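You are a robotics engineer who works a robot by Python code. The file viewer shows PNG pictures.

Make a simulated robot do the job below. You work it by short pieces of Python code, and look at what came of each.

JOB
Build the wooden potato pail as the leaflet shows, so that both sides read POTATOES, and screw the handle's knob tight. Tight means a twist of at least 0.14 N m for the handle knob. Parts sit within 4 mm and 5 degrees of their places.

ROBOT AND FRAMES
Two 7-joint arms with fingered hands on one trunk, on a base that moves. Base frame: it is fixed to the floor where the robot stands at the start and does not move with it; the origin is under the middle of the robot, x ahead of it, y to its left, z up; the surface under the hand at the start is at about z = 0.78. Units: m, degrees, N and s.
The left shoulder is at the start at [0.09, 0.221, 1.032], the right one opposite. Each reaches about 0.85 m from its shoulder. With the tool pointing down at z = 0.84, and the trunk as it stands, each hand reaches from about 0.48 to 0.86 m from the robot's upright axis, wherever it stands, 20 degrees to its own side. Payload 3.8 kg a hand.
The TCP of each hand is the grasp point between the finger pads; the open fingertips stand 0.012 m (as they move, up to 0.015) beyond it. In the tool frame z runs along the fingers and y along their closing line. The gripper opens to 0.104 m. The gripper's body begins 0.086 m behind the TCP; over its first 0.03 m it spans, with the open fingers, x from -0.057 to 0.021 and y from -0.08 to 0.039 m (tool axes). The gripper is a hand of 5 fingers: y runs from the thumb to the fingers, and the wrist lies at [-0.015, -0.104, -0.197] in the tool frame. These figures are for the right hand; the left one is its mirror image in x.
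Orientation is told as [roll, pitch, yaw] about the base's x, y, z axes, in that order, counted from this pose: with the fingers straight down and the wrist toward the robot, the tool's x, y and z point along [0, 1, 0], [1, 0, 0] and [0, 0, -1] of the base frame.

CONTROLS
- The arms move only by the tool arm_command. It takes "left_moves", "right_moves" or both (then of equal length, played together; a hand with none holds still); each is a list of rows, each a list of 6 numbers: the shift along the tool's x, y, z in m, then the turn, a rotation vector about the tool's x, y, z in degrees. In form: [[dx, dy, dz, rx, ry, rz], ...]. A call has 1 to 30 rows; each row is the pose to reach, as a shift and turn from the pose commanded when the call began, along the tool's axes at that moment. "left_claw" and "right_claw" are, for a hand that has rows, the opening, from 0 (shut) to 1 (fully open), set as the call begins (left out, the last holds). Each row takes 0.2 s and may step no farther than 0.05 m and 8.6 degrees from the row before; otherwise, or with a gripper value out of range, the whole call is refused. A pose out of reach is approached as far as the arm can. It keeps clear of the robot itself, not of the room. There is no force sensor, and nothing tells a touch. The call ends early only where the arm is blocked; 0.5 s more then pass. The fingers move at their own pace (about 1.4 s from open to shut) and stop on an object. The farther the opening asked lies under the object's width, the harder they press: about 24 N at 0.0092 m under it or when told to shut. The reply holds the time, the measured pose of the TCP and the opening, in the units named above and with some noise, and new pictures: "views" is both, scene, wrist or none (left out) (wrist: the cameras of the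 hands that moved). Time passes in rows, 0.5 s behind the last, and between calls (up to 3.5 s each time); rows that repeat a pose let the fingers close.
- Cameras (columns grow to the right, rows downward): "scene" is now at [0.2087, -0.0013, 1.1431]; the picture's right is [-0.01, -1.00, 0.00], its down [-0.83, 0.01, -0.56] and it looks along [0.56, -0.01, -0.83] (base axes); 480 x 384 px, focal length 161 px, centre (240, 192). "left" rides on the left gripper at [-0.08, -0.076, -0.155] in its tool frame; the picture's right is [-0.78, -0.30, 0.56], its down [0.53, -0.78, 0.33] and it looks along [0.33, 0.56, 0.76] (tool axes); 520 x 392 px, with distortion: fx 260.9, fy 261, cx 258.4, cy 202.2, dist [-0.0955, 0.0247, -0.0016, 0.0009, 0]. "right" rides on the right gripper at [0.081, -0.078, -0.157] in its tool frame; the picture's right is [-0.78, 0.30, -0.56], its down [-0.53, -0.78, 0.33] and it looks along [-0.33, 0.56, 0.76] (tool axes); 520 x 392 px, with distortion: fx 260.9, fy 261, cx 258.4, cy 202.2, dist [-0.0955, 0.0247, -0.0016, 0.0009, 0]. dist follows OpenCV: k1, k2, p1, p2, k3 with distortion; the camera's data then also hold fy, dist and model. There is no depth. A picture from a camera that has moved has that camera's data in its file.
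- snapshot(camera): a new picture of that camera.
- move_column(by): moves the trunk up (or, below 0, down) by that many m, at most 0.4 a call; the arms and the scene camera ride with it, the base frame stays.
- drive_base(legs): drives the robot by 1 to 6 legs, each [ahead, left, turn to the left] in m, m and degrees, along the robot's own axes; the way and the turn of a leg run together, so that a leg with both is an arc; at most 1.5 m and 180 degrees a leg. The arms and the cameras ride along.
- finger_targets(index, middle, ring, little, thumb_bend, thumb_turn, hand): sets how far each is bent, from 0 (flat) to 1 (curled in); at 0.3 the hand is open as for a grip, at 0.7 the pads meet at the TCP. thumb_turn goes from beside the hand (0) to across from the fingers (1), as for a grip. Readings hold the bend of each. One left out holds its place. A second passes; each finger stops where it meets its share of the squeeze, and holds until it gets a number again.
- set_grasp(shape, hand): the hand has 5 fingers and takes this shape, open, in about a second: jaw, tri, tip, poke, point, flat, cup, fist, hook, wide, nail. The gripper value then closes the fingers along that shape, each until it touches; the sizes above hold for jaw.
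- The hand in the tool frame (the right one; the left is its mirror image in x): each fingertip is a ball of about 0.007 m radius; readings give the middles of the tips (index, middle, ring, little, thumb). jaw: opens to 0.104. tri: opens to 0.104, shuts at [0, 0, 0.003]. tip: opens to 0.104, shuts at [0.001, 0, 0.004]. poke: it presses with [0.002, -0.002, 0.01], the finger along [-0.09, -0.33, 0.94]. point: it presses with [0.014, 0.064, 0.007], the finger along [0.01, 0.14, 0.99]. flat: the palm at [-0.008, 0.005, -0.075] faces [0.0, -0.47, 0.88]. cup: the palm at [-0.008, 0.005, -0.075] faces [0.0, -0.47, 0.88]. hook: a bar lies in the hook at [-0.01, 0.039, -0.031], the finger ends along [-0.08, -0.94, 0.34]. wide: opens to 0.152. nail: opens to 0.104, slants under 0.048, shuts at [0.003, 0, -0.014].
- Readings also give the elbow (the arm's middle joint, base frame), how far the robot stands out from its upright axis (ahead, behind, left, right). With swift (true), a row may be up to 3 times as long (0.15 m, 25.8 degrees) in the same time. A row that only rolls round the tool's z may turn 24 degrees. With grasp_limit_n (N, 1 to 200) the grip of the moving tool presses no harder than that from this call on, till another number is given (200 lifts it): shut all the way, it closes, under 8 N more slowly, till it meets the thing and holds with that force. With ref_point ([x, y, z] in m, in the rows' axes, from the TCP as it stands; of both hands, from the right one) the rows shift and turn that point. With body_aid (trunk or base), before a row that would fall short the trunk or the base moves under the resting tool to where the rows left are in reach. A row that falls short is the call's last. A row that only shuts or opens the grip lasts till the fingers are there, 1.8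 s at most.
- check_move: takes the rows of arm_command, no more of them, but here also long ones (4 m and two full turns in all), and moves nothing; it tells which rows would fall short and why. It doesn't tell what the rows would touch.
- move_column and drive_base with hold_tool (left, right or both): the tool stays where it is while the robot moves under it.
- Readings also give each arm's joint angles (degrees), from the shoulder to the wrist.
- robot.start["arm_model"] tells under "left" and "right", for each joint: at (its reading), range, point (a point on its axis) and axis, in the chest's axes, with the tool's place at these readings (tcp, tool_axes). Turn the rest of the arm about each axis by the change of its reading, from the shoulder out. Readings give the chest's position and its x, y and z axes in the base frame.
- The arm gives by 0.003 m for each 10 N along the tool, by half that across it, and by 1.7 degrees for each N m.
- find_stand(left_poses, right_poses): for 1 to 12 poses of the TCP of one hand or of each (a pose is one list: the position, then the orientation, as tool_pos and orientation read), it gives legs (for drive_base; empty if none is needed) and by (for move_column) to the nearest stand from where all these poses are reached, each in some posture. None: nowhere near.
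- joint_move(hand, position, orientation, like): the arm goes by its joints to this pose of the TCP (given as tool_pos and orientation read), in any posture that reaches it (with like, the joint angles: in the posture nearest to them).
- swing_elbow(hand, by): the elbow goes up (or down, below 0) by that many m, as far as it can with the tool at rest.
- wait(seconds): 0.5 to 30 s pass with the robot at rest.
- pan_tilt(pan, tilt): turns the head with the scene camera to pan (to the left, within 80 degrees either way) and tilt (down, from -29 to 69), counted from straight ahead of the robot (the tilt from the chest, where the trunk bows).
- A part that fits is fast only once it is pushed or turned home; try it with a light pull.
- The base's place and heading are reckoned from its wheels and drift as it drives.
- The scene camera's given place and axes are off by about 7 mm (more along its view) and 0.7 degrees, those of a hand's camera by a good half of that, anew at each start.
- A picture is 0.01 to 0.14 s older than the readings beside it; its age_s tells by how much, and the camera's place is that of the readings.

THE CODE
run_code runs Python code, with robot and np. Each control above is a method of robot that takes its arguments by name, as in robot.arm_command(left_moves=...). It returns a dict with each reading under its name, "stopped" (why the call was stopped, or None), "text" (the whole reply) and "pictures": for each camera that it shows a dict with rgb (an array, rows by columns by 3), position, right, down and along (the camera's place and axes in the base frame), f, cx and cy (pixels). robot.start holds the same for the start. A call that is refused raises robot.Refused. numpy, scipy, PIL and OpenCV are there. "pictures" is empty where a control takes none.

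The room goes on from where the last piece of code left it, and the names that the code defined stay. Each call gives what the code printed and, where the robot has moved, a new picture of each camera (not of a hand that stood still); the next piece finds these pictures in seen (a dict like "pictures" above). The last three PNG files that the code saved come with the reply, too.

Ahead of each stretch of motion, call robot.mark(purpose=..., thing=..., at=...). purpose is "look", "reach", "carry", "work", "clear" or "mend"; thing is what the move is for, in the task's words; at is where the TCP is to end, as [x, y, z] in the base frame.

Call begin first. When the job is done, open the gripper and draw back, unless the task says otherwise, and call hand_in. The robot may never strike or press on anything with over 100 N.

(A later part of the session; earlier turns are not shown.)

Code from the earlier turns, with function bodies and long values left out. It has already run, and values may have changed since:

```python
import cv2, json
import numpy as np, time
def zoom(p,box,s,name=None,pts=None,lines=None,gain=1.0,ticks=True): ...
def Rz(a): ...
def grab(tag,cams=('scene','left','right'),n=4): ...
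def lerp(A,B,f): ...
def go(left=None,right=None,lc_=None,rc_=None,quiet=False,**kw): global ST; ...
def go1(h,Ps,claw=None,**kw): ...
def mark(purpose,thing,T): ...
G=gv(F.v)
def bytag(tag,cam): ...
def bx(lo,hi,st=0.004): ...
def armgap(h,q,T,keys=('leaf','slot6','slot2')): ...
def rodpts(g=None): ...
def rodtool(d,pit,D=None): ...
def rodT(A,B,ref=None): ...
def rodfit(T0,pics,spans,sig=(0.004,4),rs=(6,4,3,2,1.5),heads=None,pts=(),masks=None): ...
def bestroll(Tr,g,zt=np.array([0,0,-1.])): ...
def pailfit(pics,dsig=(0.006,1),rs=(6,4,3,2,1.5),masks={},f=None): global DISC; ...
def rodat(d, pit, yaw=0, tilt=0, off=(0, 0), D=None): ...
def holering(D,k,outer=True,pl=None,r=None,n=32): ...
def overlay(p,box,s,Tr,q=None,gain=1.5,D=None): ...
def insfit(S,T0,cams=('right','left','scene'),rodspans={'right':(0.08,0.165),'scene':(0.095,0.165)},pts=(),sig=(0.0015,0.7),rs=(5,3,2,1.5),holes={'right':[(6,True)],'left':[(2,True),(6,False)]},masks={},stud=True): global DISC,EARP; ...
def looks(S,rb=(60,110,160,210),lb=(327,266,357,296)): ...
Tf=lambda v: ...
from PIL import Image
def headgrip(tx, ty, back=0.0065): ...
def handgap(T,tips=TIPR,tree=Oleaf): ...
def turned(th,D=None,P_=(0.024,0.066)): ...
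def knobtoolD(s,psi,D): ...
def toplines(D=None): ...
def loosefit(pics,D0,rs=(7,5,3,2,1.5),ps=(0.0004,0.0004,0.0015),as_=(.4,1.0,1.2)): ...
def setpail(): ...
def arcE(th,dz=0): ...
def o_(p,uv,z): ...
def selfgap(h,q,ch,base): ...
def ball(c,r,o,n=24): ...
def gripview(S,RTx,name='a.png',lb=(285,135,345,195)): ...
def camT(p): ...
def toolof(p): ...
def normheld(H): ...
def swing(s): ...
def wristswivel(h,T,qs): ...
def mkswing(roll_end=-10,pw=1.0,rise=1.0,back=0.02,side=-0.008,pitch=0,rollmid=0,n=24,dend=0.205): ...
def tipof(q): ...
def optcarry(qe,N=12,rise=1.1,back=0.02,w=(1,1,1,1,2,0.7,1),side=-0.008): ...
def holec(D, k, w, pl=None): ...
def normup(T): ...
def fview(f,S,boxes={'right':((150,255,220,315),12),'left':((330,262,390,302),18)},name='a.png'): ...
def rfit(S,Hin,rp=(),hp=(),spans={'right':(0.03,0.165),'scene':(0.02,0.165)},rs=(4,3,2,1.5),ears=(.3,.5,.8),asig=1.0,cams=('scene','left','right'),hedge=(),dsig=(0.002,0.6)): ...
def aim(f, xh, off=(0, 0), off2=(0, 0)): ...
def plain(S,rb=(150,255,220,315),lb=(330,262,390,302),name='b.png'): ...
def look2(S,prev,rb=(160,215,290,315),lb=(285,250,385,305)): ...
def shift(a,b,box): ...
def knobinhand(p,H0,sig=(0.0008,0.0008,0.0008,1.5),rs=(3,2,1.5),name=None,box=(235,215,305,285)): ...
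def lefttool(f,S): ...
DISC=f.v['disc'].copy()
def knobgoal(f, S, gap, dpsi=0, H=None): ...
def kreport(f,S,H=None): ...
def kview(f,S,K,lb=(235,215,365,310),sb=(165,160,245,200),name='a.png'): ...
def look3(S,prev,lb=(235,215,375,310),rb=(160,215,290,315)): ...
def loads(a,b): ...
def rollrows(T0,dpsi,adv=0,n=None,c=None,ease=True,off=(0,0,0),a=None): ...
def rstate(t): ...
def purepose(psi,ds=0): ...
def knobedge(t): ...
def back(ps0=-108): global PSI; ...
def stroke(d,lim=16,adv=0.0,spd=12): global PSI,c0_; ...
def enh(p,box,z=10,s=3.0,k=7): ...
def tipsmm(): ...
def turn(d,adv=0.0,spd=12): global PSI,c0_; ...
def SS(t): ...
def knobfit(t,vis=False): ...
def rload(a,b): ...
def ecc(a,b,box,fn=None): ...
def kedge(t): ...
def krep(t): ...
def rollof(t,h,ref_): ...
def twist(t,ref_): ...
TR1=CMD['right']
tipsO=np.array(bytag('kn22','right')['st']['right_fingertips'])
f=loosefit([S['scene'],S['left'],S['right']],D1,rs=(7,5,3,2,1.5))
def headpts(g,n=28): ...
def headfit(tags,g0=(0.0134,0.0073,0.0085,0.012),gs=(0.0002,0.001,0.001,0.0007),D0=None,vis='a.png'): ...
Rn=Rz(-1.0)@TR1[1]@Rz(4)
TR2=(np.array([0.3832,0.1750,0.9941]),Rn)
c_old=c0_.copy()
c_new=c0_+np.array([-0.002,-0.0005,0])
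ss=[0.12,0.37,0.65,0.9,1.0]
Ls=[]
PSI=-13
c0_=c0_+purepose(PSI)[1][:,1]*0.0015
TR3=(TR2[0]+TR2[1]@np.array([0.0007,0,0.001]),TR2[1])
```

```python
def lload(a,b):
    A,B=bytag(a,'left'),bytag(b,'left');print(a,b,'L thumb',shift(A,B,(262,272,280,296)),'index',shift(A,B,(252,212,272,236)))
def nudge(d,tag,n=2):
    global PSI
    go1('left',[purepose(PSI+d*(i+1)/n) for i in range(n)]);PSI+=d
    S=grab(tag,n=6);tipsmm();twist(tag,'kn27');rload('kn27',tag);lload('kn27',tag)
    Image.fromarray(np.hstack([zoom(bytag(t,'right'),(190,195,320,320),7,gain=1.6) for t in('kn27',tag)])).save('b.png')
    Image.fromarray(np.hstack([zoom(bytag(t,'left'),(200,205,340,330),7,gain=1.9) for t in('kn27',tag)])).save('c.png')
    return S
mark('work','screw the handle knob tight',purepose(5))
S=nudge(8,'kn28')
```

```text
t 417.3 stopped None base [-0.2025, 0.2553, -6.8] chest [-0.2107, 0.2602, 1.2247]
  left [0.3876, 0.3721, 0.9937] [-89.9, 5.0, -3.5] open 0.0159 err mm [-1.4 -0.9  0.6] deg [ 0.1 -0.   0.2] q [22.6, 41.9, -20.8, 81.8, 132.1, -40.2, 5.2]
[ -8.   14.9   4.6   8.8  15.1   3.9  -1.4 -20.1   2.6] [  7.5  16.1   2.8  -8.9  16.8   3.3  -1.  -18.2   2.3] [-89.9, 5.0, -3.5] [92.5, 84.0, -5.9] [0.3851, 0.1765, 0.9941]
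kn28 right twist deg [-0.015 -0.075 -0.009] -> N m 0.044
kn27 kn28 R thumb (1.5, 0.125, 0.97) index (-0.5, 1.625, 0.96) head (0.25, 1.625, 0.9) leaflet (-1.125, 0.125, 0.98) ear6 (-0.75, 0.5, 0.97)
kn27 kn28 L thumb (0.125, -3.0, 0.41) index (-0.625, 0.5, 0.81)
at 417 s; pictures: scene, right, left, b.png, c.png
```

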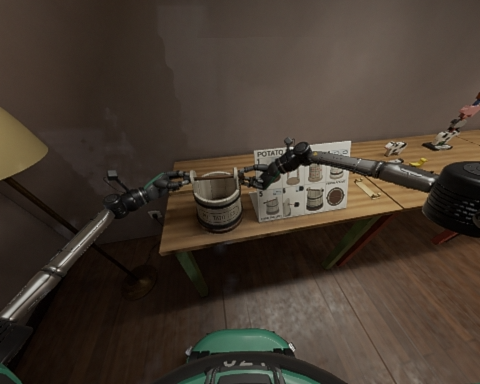

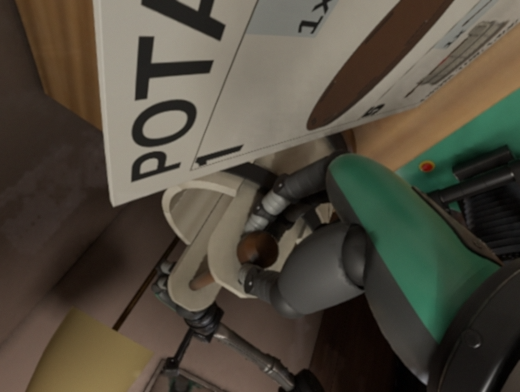

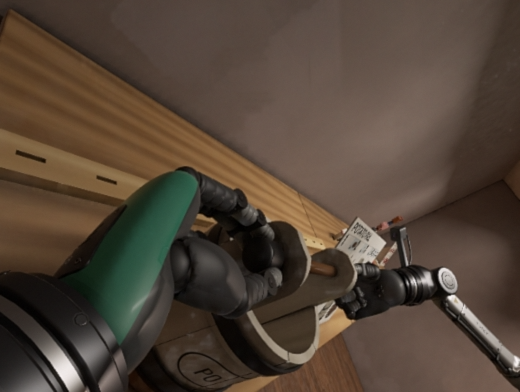

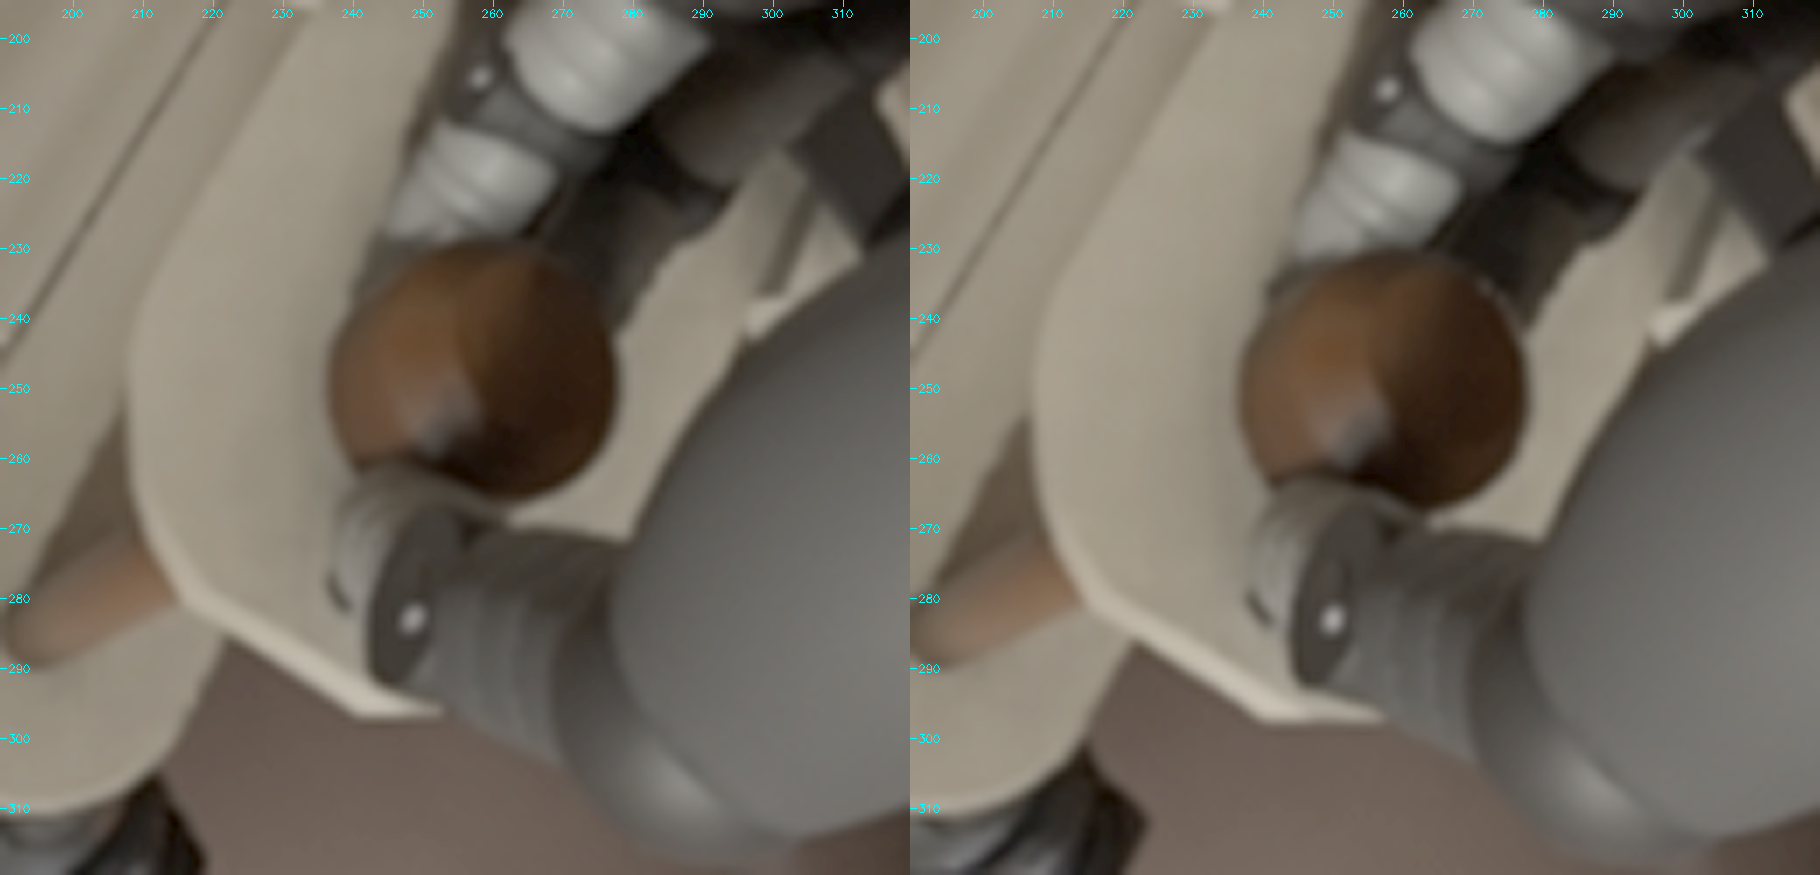

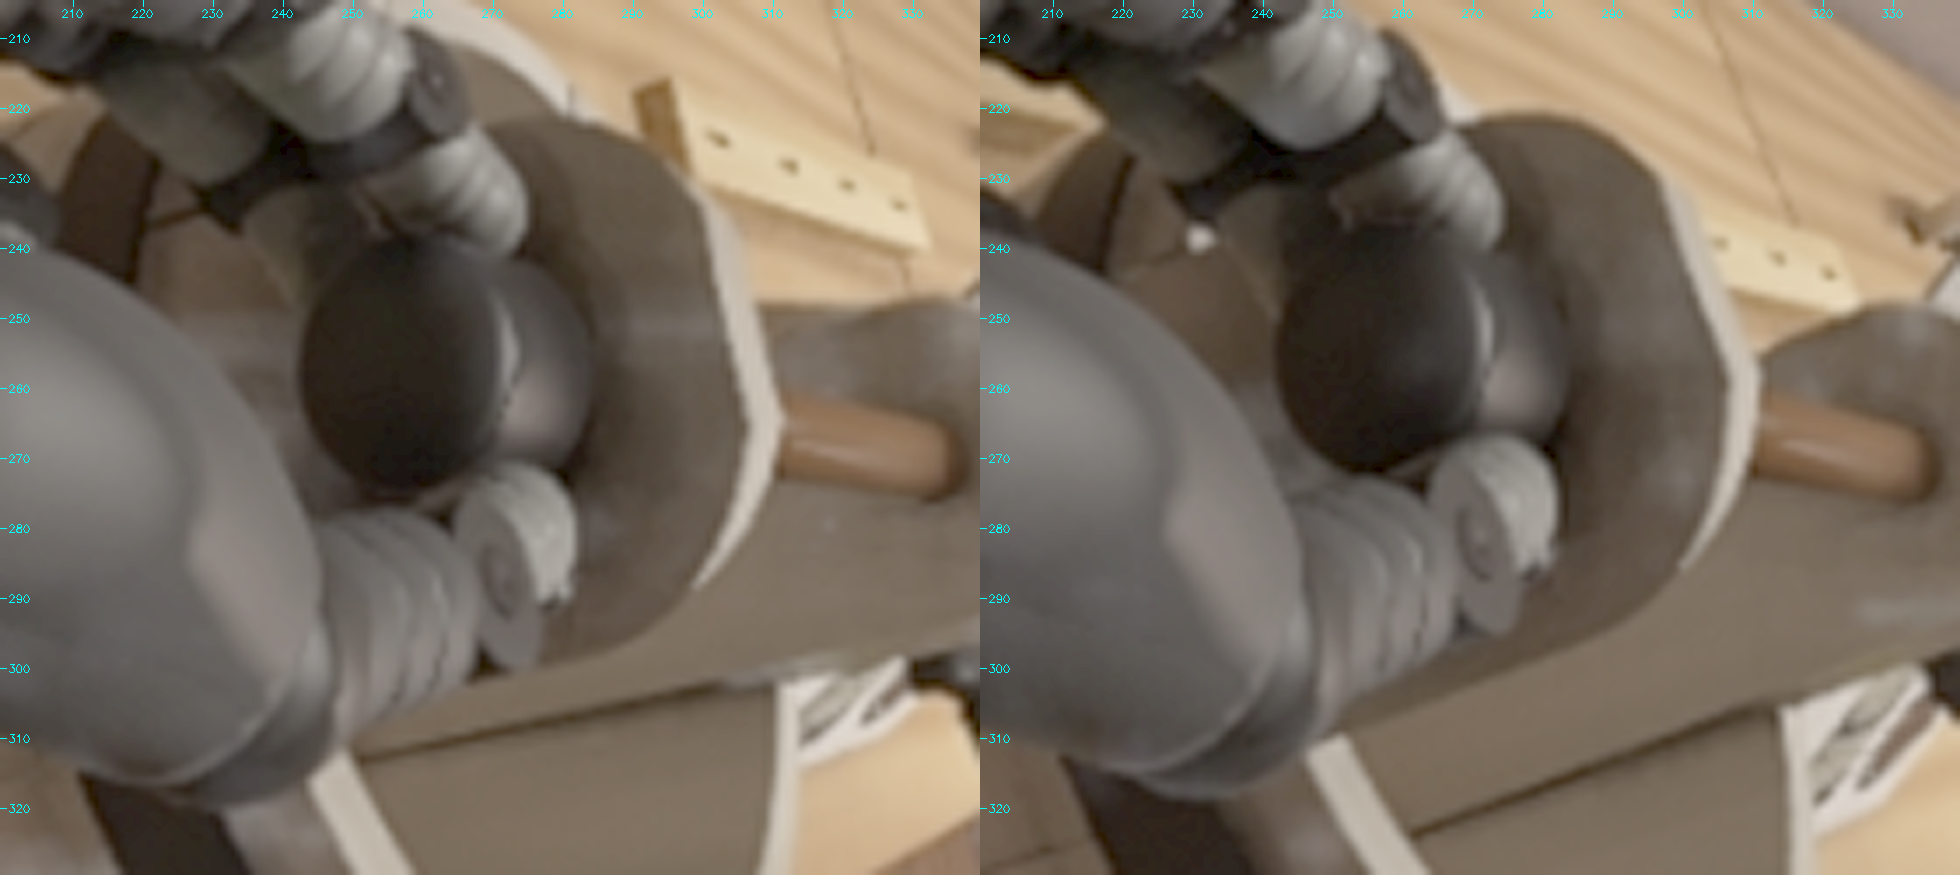

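```python
S=nudge(8,'kn29')
```

```text
t 418.2 stopped None base [-0.2025, 0.2553, -6.8] chest [-0.2106, 0.2602, 1.2247]
  left [0.3891, 0.3721, 0.9932] [-90.0, -2.8, -3.5] open 0.0158 err mm [ 0.1 -0.9  0.1] deg [0.  0.2 0.2] q [21.5, 37.0, -16.3, 78.9, 133.2, -43.8, -5.8]
[ -8.   14.9   4.6   9.5  14.2   3.2  -1.4 -20.1   2.6] [  7.5  16.1   2.8  -8.9  16.8   3.3  -2.9 -17.8   2.1] [-90.0, -2.8, -3.5] [92.6, 83.8, -5.7] [0.3853, 0.1767, 0.9942]
kn29 right twist deg [-0.023 -0.145 -0.005] -> N m 0.086
kn27 kn29 R thumb (3.0, 0.625, 0.96) index (-0.5, 2.0, 0.94) head (0.875, 2.25, 0.82) leaflet (-0.25, -0.375, 0.98) ear6 (-0.625, 0.5, 0.96)
kn27 kn29 L thumb (0.375, -3.0, 0.37) index (-0.75, 0.375, 0.77)
at 418 s; pictures: scene, left, b.png, c.png
```

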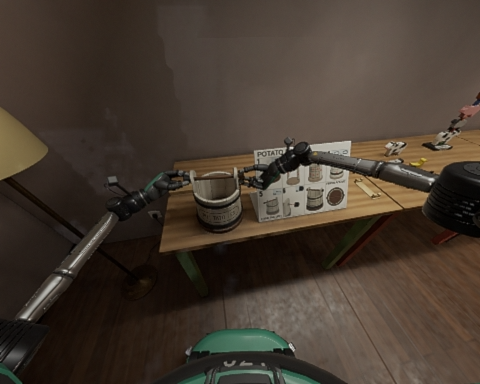

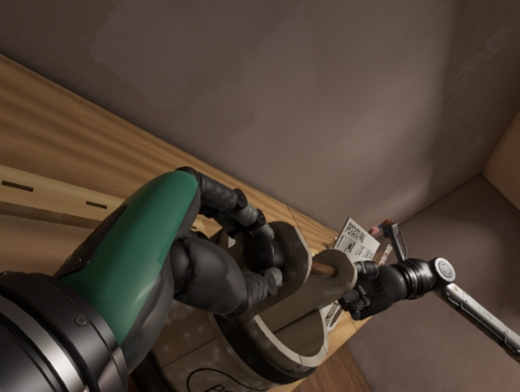

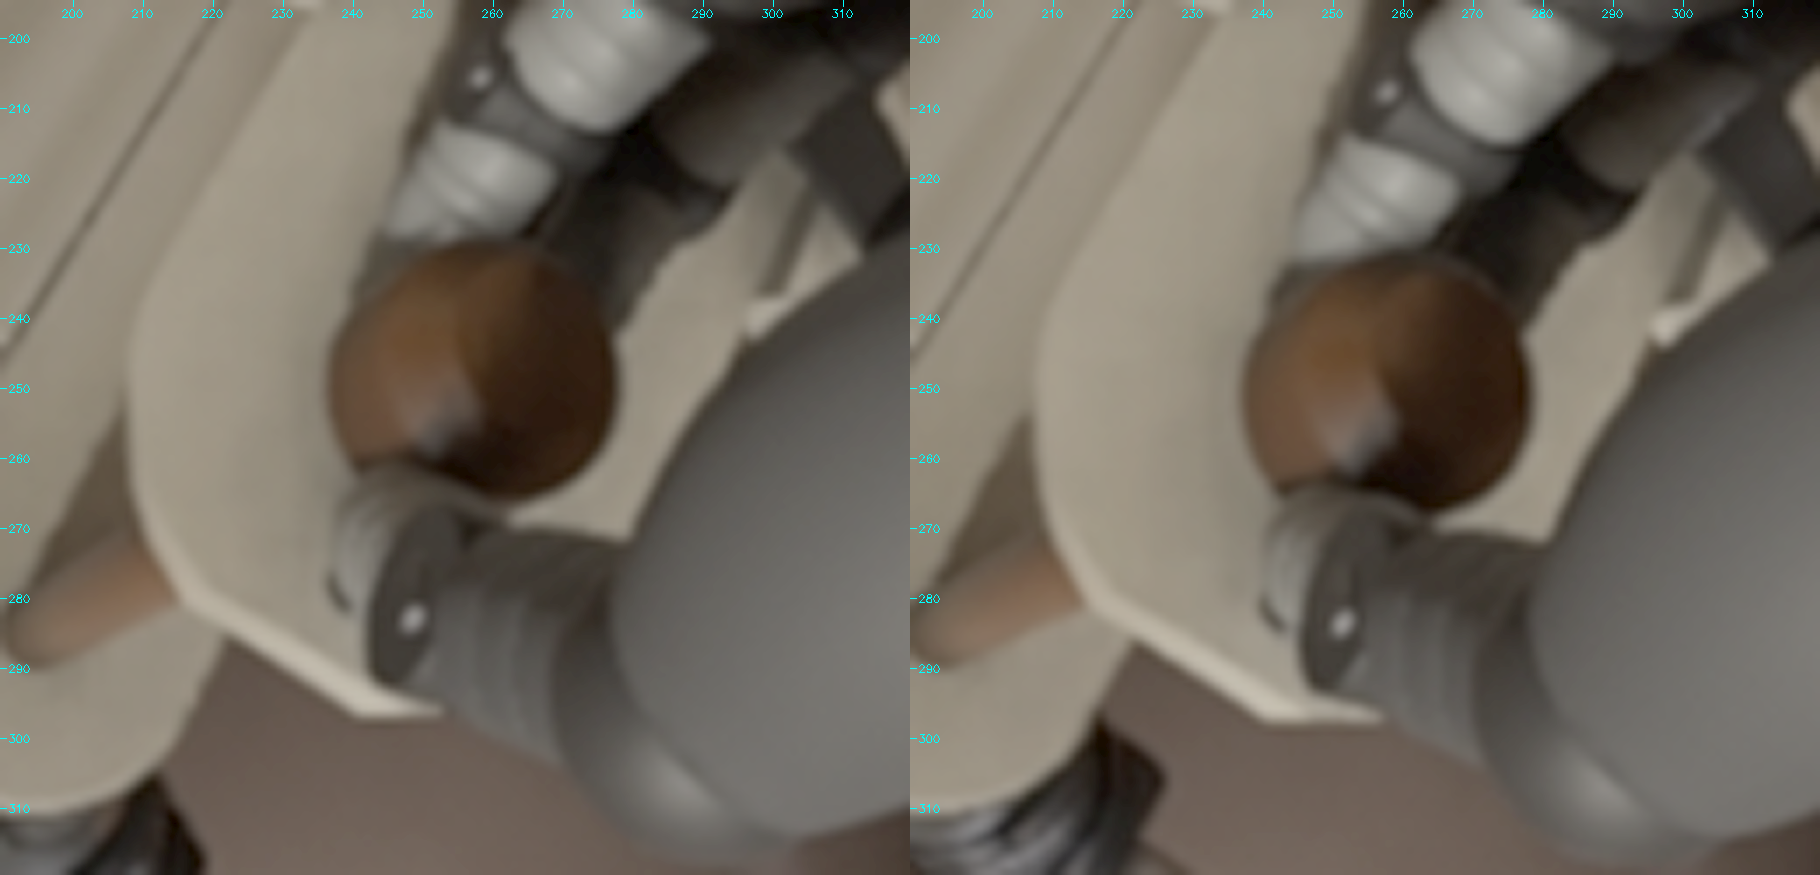

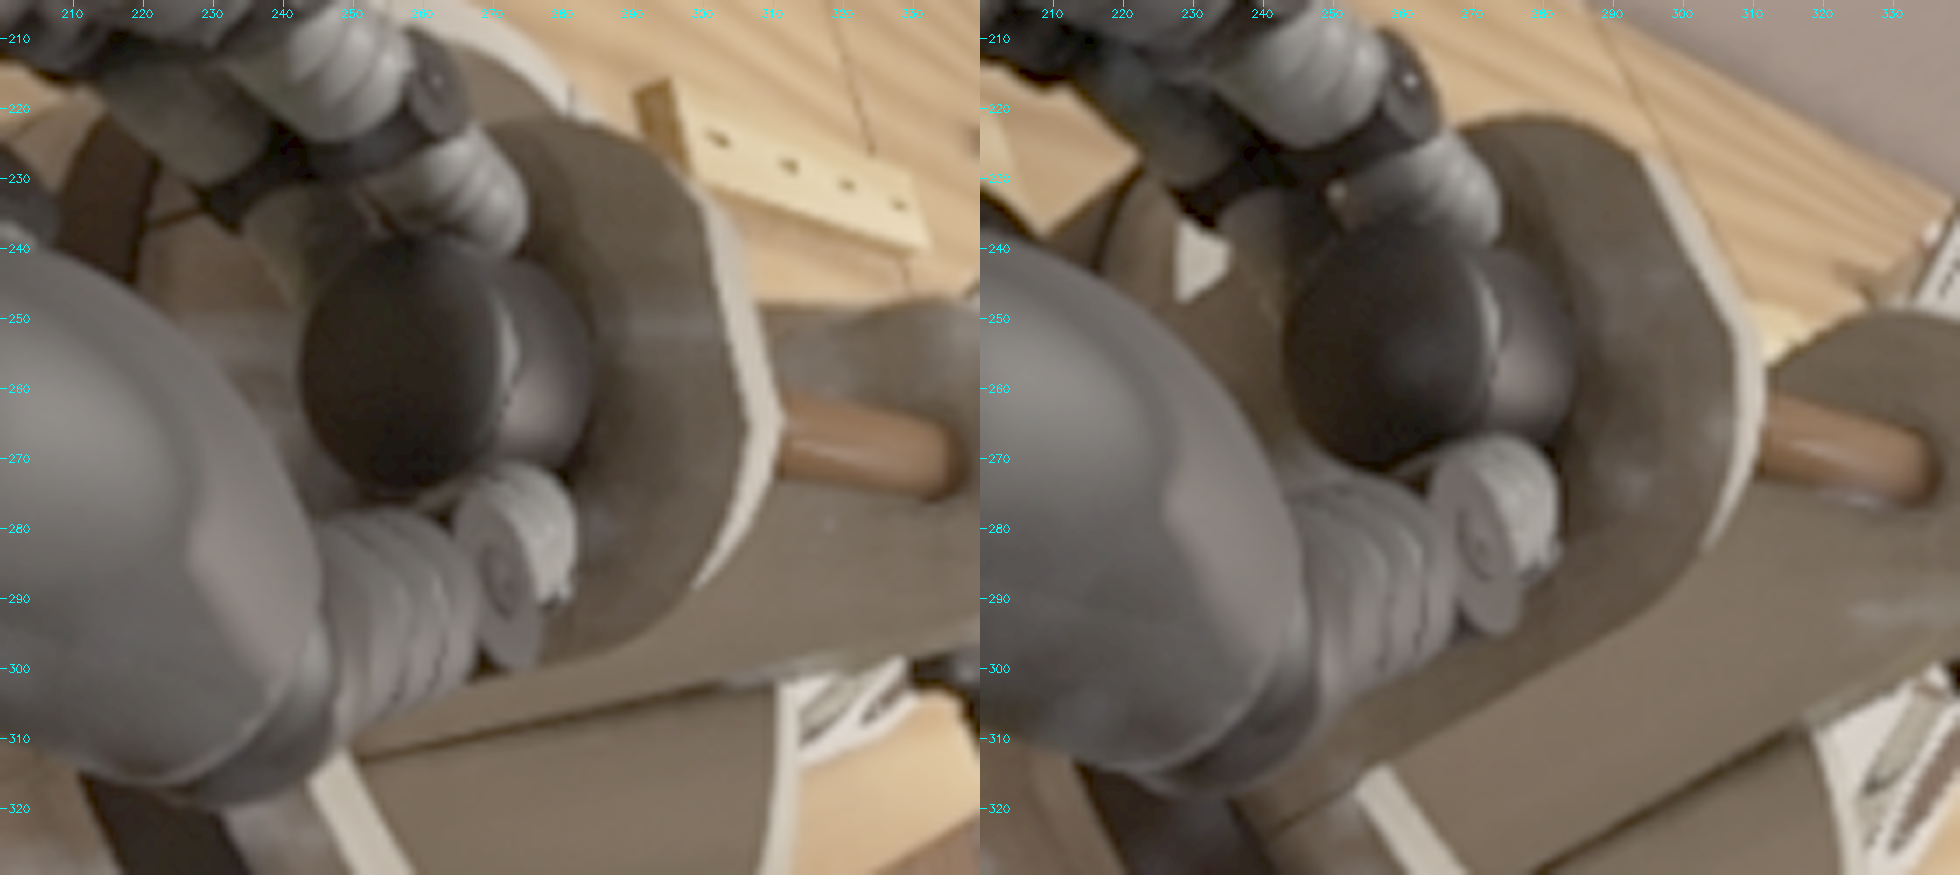

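```python
def shift2(a,b,box,m=9):
    x0,y0,x1,y1=box;g=lambda p:cv2.GaussianBlur(cv2.resize(cv2.cvtColor(p['rgb'].astype(np.uint8),cv2.COLOR_RGB2GRAY).astype(np.float32),None,fx=8,fy=8,interpolation=cv2.INTER_CUBIC),(0,0),4)
    A,B=[cv2.Laplacian(cv2.GaussianBlur(np.log(g(p)+20),(0,0),5),cv2.CV_32F) for p in(a,b)]
    r=cv2.matchTemplate(B[(y0-m)*8:(y1+m)*8,(x0-m)*8:(x1+m)*8],A[y0*8:y1*8,x0*8:x1*8],cv2.TM_CCOEFF_NORMED);_,mx,_,l=cv2.minMaxLoc(r);return (l[0]/8-m,l[1]/8-m,round(mx,2))
def rload(a,b):
    A,B=bytag(a,'right'),bytag(b,'right')
    print(a,b,'R thumb',shift2(A,B,(243,272,256,288)),'index',shift2(A,B,(246,208,272,228)),'head',shift2(A,B,(238,236,276,260)),'leaflet',shift(A,B,(120,110,200,160)),'ear6',shift2(A,B,(203,240,232,295)))
def lload(a,b):
    A,B=bytag('kn28','left'),bytag(b,'left');print('kn28',b,'L thumb',shift2(A,B,(262,270,280,292)),'index',shift2(A,B,(252,212,272,236)))
mark('work','screw the handle knob tight',purepose(20))
S=nudge(8,'kn30')
```

```text
t 419.1 stopped None base [-0.2025, 0.2553, -6.8] chest [-0.2101, 0.2598, 1.2246]
  left [0.3869, 0.3721, 0.9911] [-90.2, -10.8, -3.4] open 0.0155 err mm [-2.1 -0.9 -2. ] deg [-0.2  0.2  0.3] q [21.5, 33.0, -13.5, 75.3, 136.1, -47.9, -17.5]
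[ -7.7  15.3   5.3   9.5  14.2   3.2  -1.7 -17.7   3.5] [  8.2  15.6   3.   -8.9  18.4   2.9  -2.9 -17.8   2.1] [-90.2, -10.8, -3.4] [92.7, 83.7, -5.6] [0.3852, 0.1768, 0.9943]
kn30 right twist deg [-0.082 -0.368  0.174] -> N m 0.219
kn27 kn30 R thumb (3.625, 0.875, 0.96) index (-0.75, 2.125, 0.92) head (0.875, 1.875, 0.83) leaflet (0.25, -1.25, 0.97) ear6 (-0.375, 0.625, 0.9)
kn28 kn30 L thumb (0.5, -1.0, 0.87) index (-0.375, -0.5, 0.74)
at 419 s; pictures: scene, left, b.png, c.png
```

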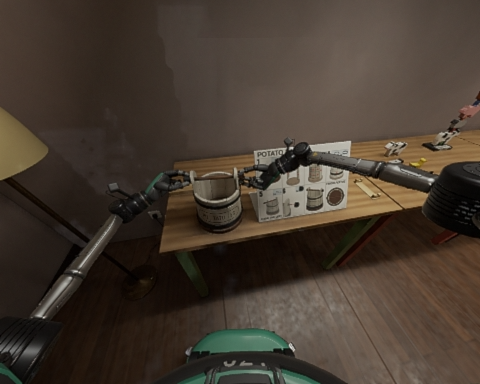

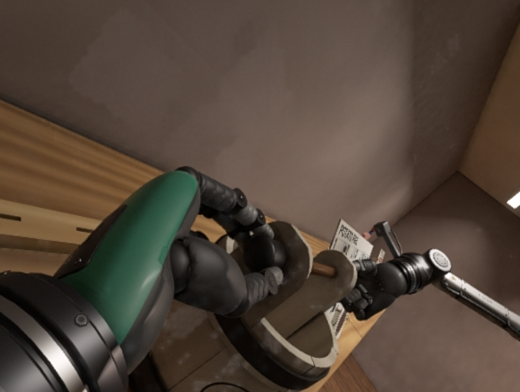

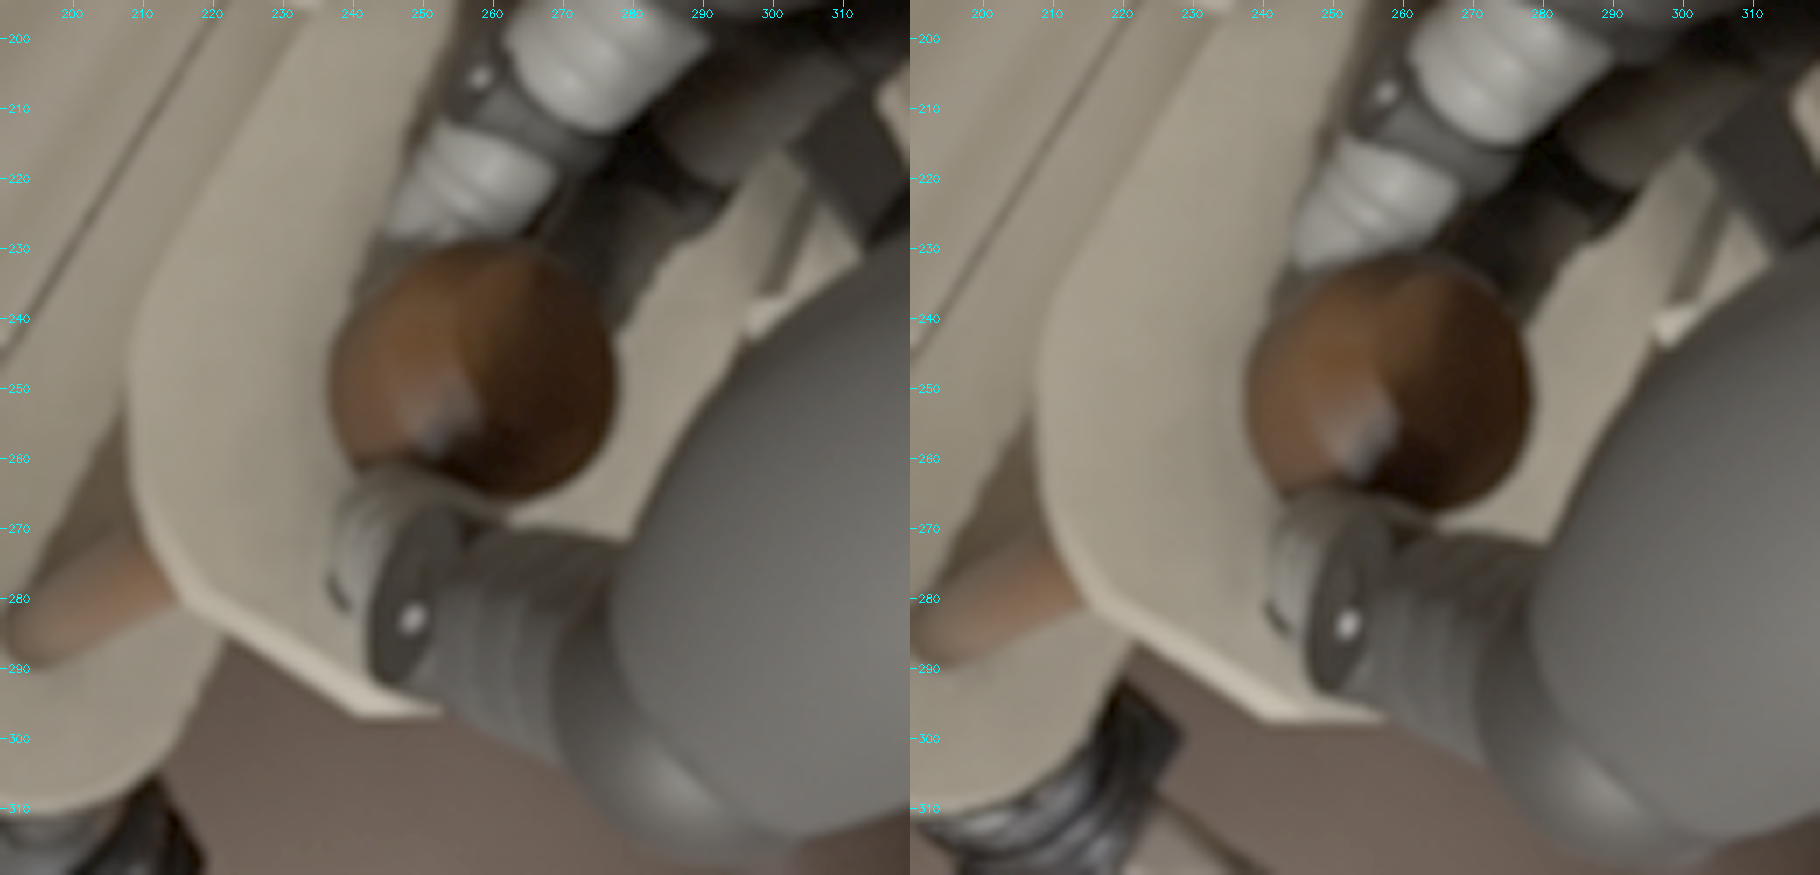

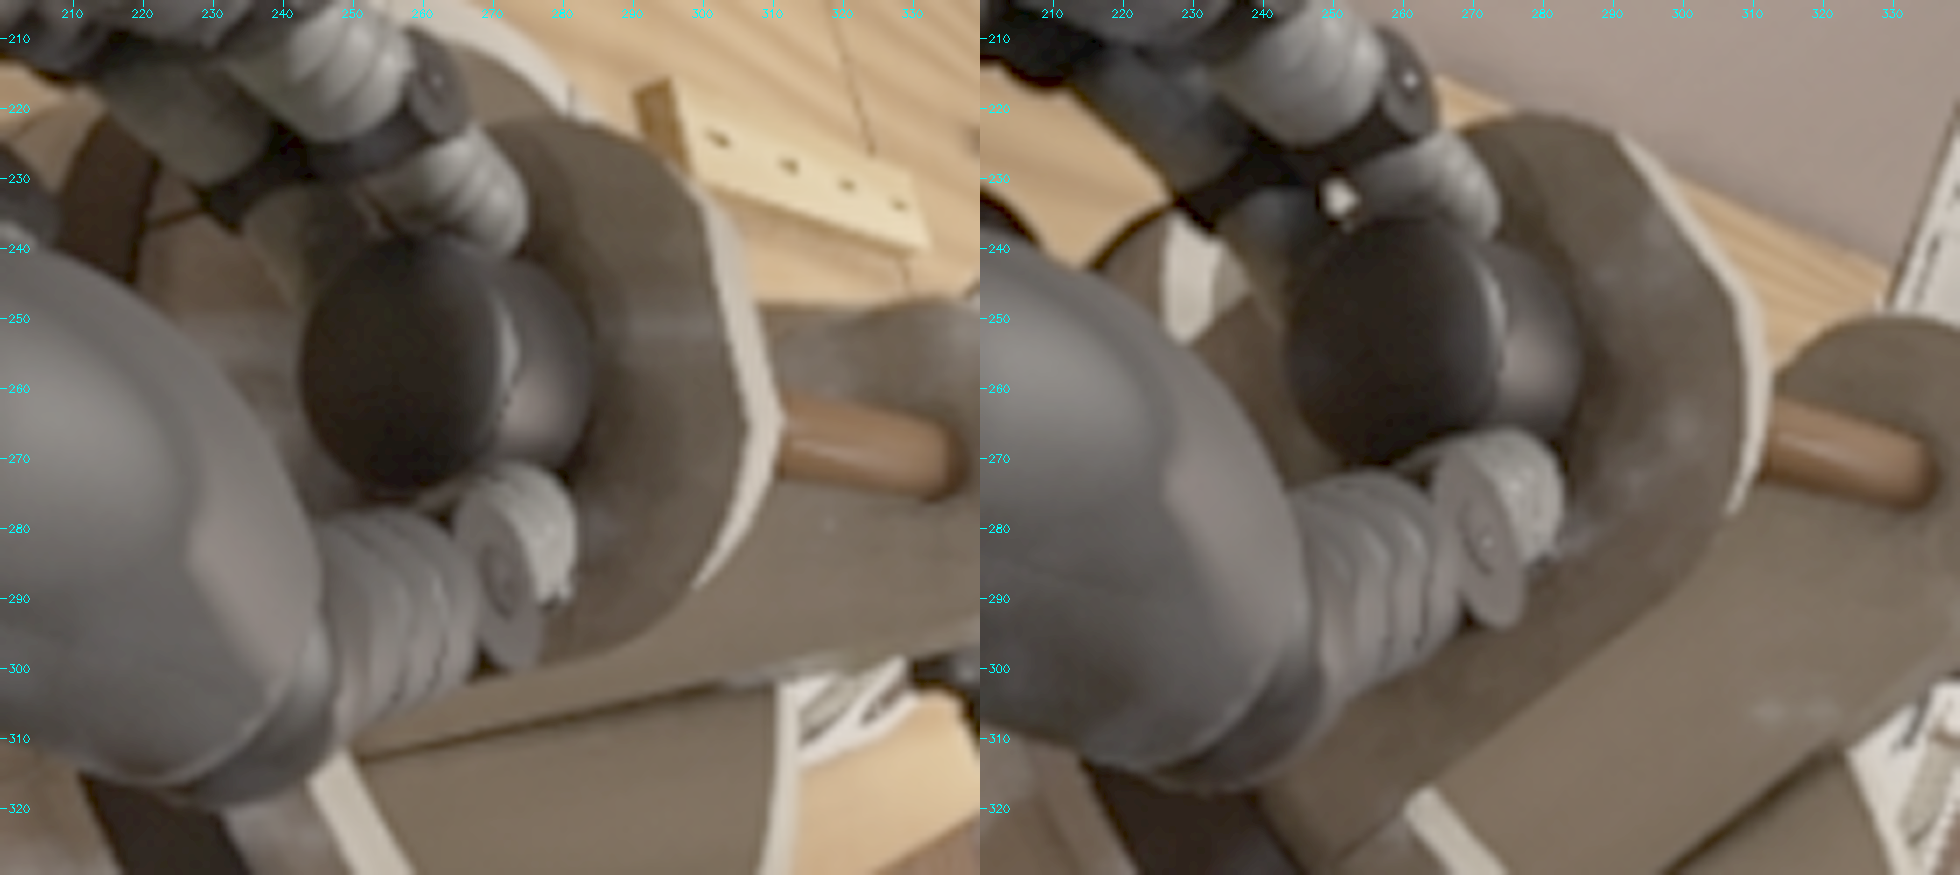

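```python
S=nudge(7,'kn31')
```

```text
t 419.8 stopped None base [-0.2025, 0.2553, -6.8] chest [-0.2103, 0.2597, 1.2245]
  left [0.3883, 0.3728, 0.9929] [-90.0, -17.7, -3.5] open 0.0154 err mm [-0.7 -0.2 -0.2] deg [0.  0.3 0.2] q [22.6, 29.4, -10.8, 71.4, 136.8, -52.7, -26.0]
[ -7.7  15.3   5.3   9.5  14.2   3.2  -1.7 -17.7   3.5] [  9.   15.8   3.1  -8.5  16.3   2.7  -2.9 -17.8   2.1] [-90.0, -17.7, -3.5] [92.5, 83.6, -5.7] [0.3847, 0.1767, 0.9941]
kn31 right twist deg [-0.089 -0.412  0.227] -> N m 0.245
kn27 kn31 R thumb (3.875, 0.875, 0.94) index (-1.0, 1.75, 0.95) head (-0.125, 1.25, 0.83) leaflet (-1.375, -2.0, 0.93) ear6 (-1.375, 0.75, 0.86)
kn28 kn31 L thumb (0.125, -0.875, 0.86) index (-0.375, -0.5, 0.73)
at 420 s; pictures: scene, left, b.png, c.png
```

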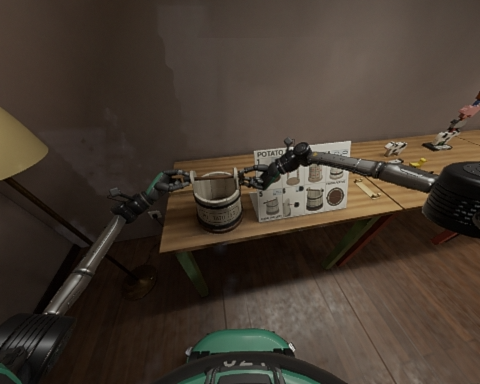

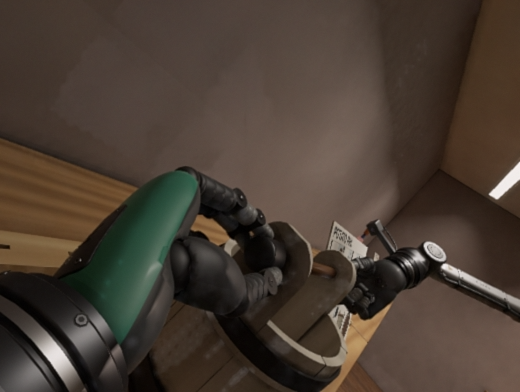

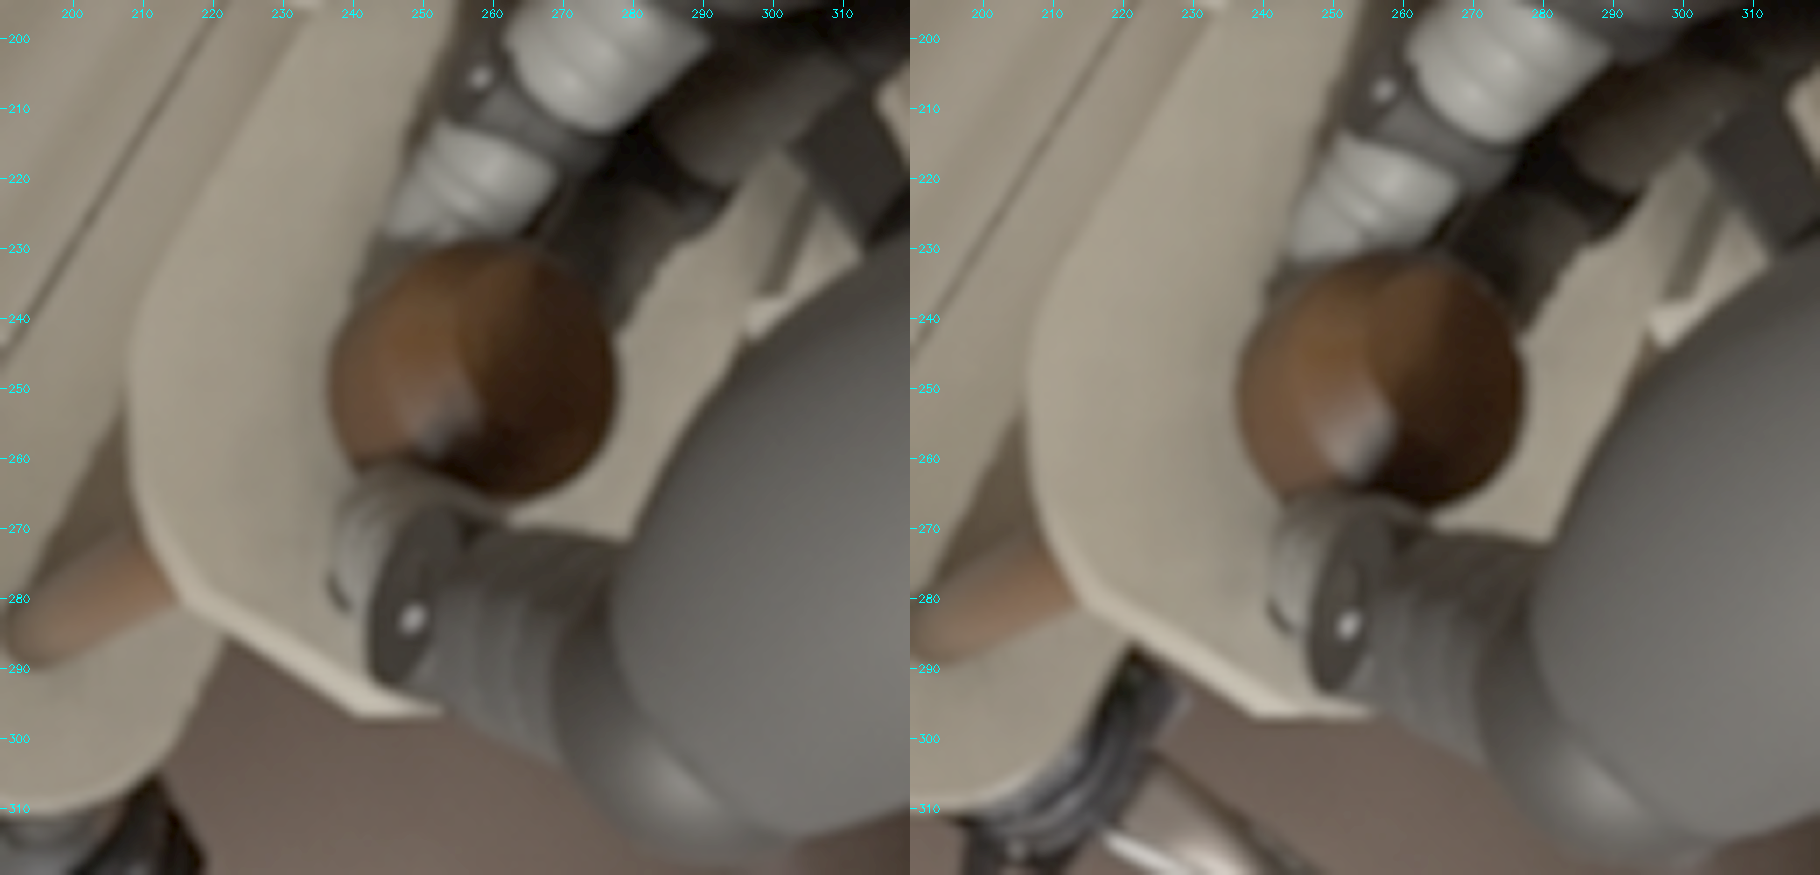

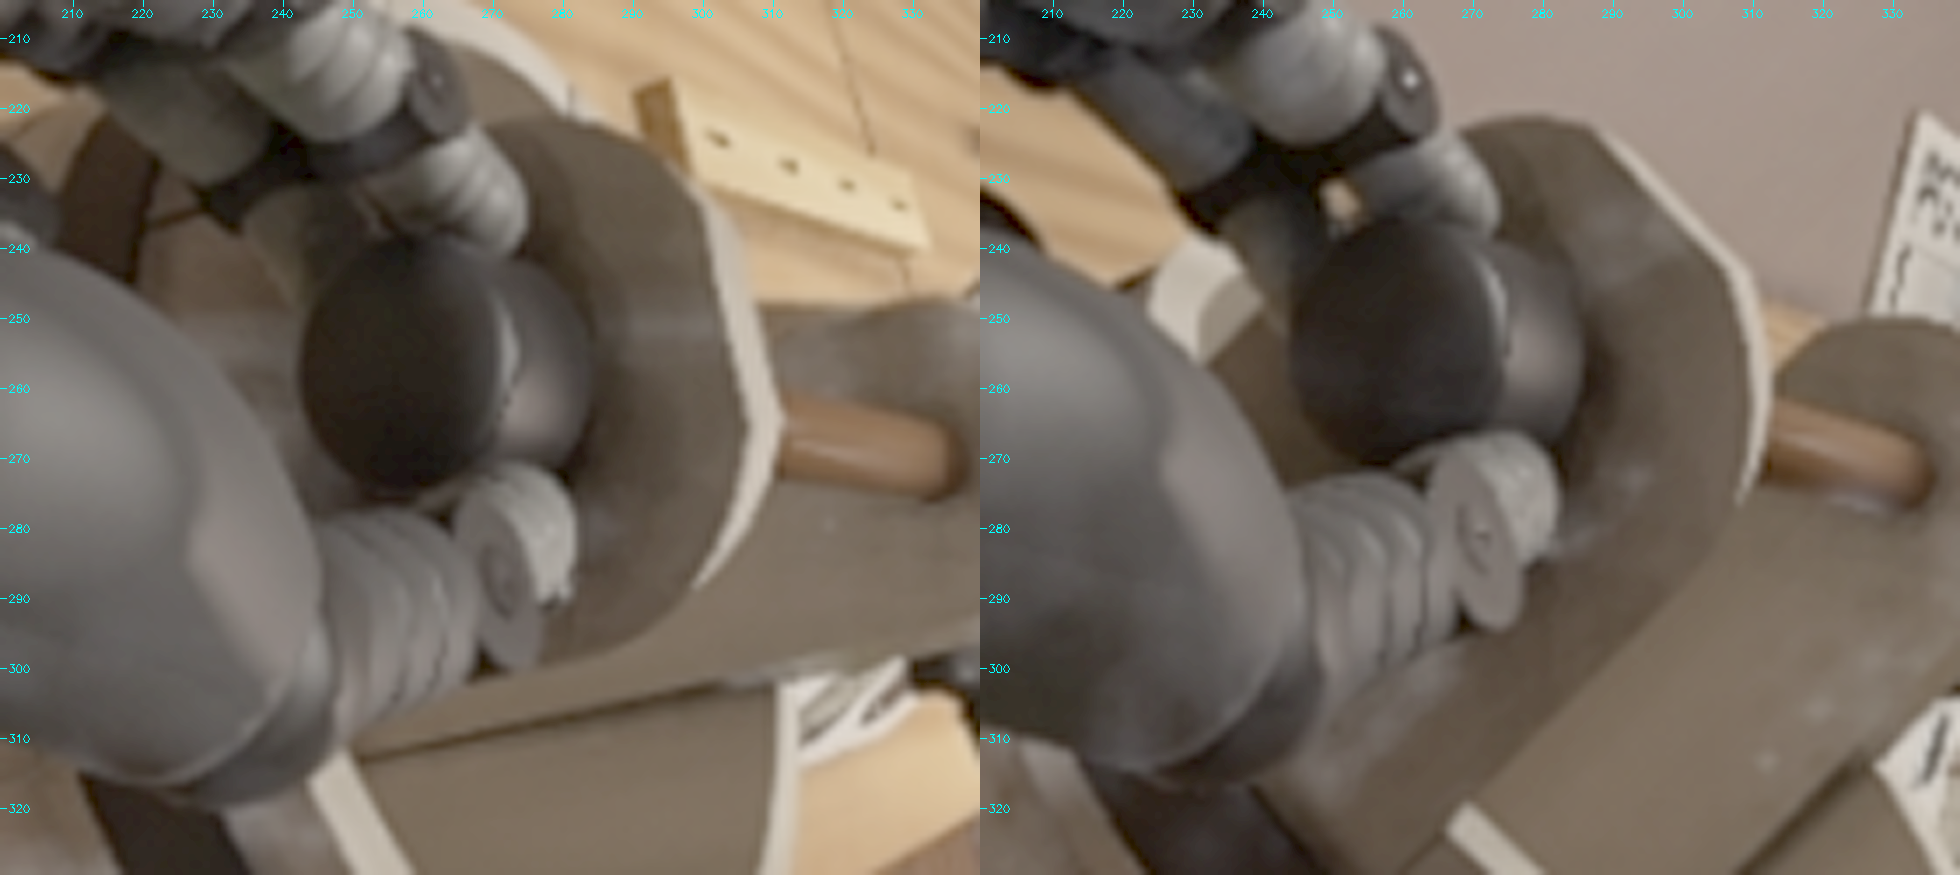

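```python
mark('work','screw the handle knob tight',purepose(25))
S=nudge(7,'kn32')
for t in('kn27','kn28','kn29','kn30','kn31','kn32'):
    s=bytag(t,'right')['st'];print(t,s['right_joint angles'],s['left_joint angles'])
```

```text
t 420.5 stopped None base [-0.2025, 0.2553, -6.8] chest [-0.2103, 0.2598, 1.2245]
  left [0.3874, 0.3723, 0.9927] [-90.2, -24.7, -3.4] open 0.0155 err mm [-1.6 -0.7 -0.4] deg [-0.2  0.3  0.3] q [23.8, 26.2, -8.3, 67.5, 137.5, -57.7, -34.4]
[ -7.7  15.3   5.3   9.5  14.2   3.2  -0.2 -18.    3.3] [  9.   15.8   3.1  -9.   15.8   3.2  -2.9 -17.8   2.1] [-90.2, -24.7, -3.4] [92.2, 83.6, -6.0] [0.3838, 0.1763, 0.9943]
kn32 right twist deg [ 0.055 -0.379  0.179] -> N m 0.221
kn27 kn32 R thumb (3.375, 0.25, 0.95) index (-1.625, 0.875, 0.93) head (-2.625, 0.125, 0.71) leaflet (-2.75, -3.0, 0.86) ear6 (-2.5, 0.75, 0.68)
kn28 kn32 L thumb (-1.25, -0.5, 0.82) index (-0.375, -0.625, 0.65)
kn27 [86.2, 35.0, -99.3, 69.1, -36.8, 48.6, -84.8] [25.5, 46.6, -26.3, 83.7, 130.4, -38.0, 16.7]
kn28 [86.2, 35.0, -99.3, 69.1, -36.8, 48.5, -84.8] [22.6, 41.9, -20.8, 81.8, 132.1, -40.2, 5.2]
kn29 [86.2, 35.0, -99.3, 69.2, -36.9, 48.4, -84.9] [21.5, 37.0, -16.3, 78.9, 133.2, -43.8, -5.8]
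kn30 [86.1, 35.0, -99.3, 69.1, -36.9, 48.4, -85.1] [21.5, 33.0, -13.5, 75.3, 136.1, -47.9, -17.5]
kn31 [86.1, 35.0, -99.3, 69.2, -36.9, 48.3, -85.1] [22.6, 29.4, -10.8, 71.4, 136.8, -52.7, -26.0]
kn32 [86.0, 35.1, -99.3, 69.3, -36.9, 48.3, -85.2] [23.8, 26.2, -8.3, 67.5, 137.5, -57.7, -34.4]
at 421 s; pictures: scene, left, b.png, c.png
```

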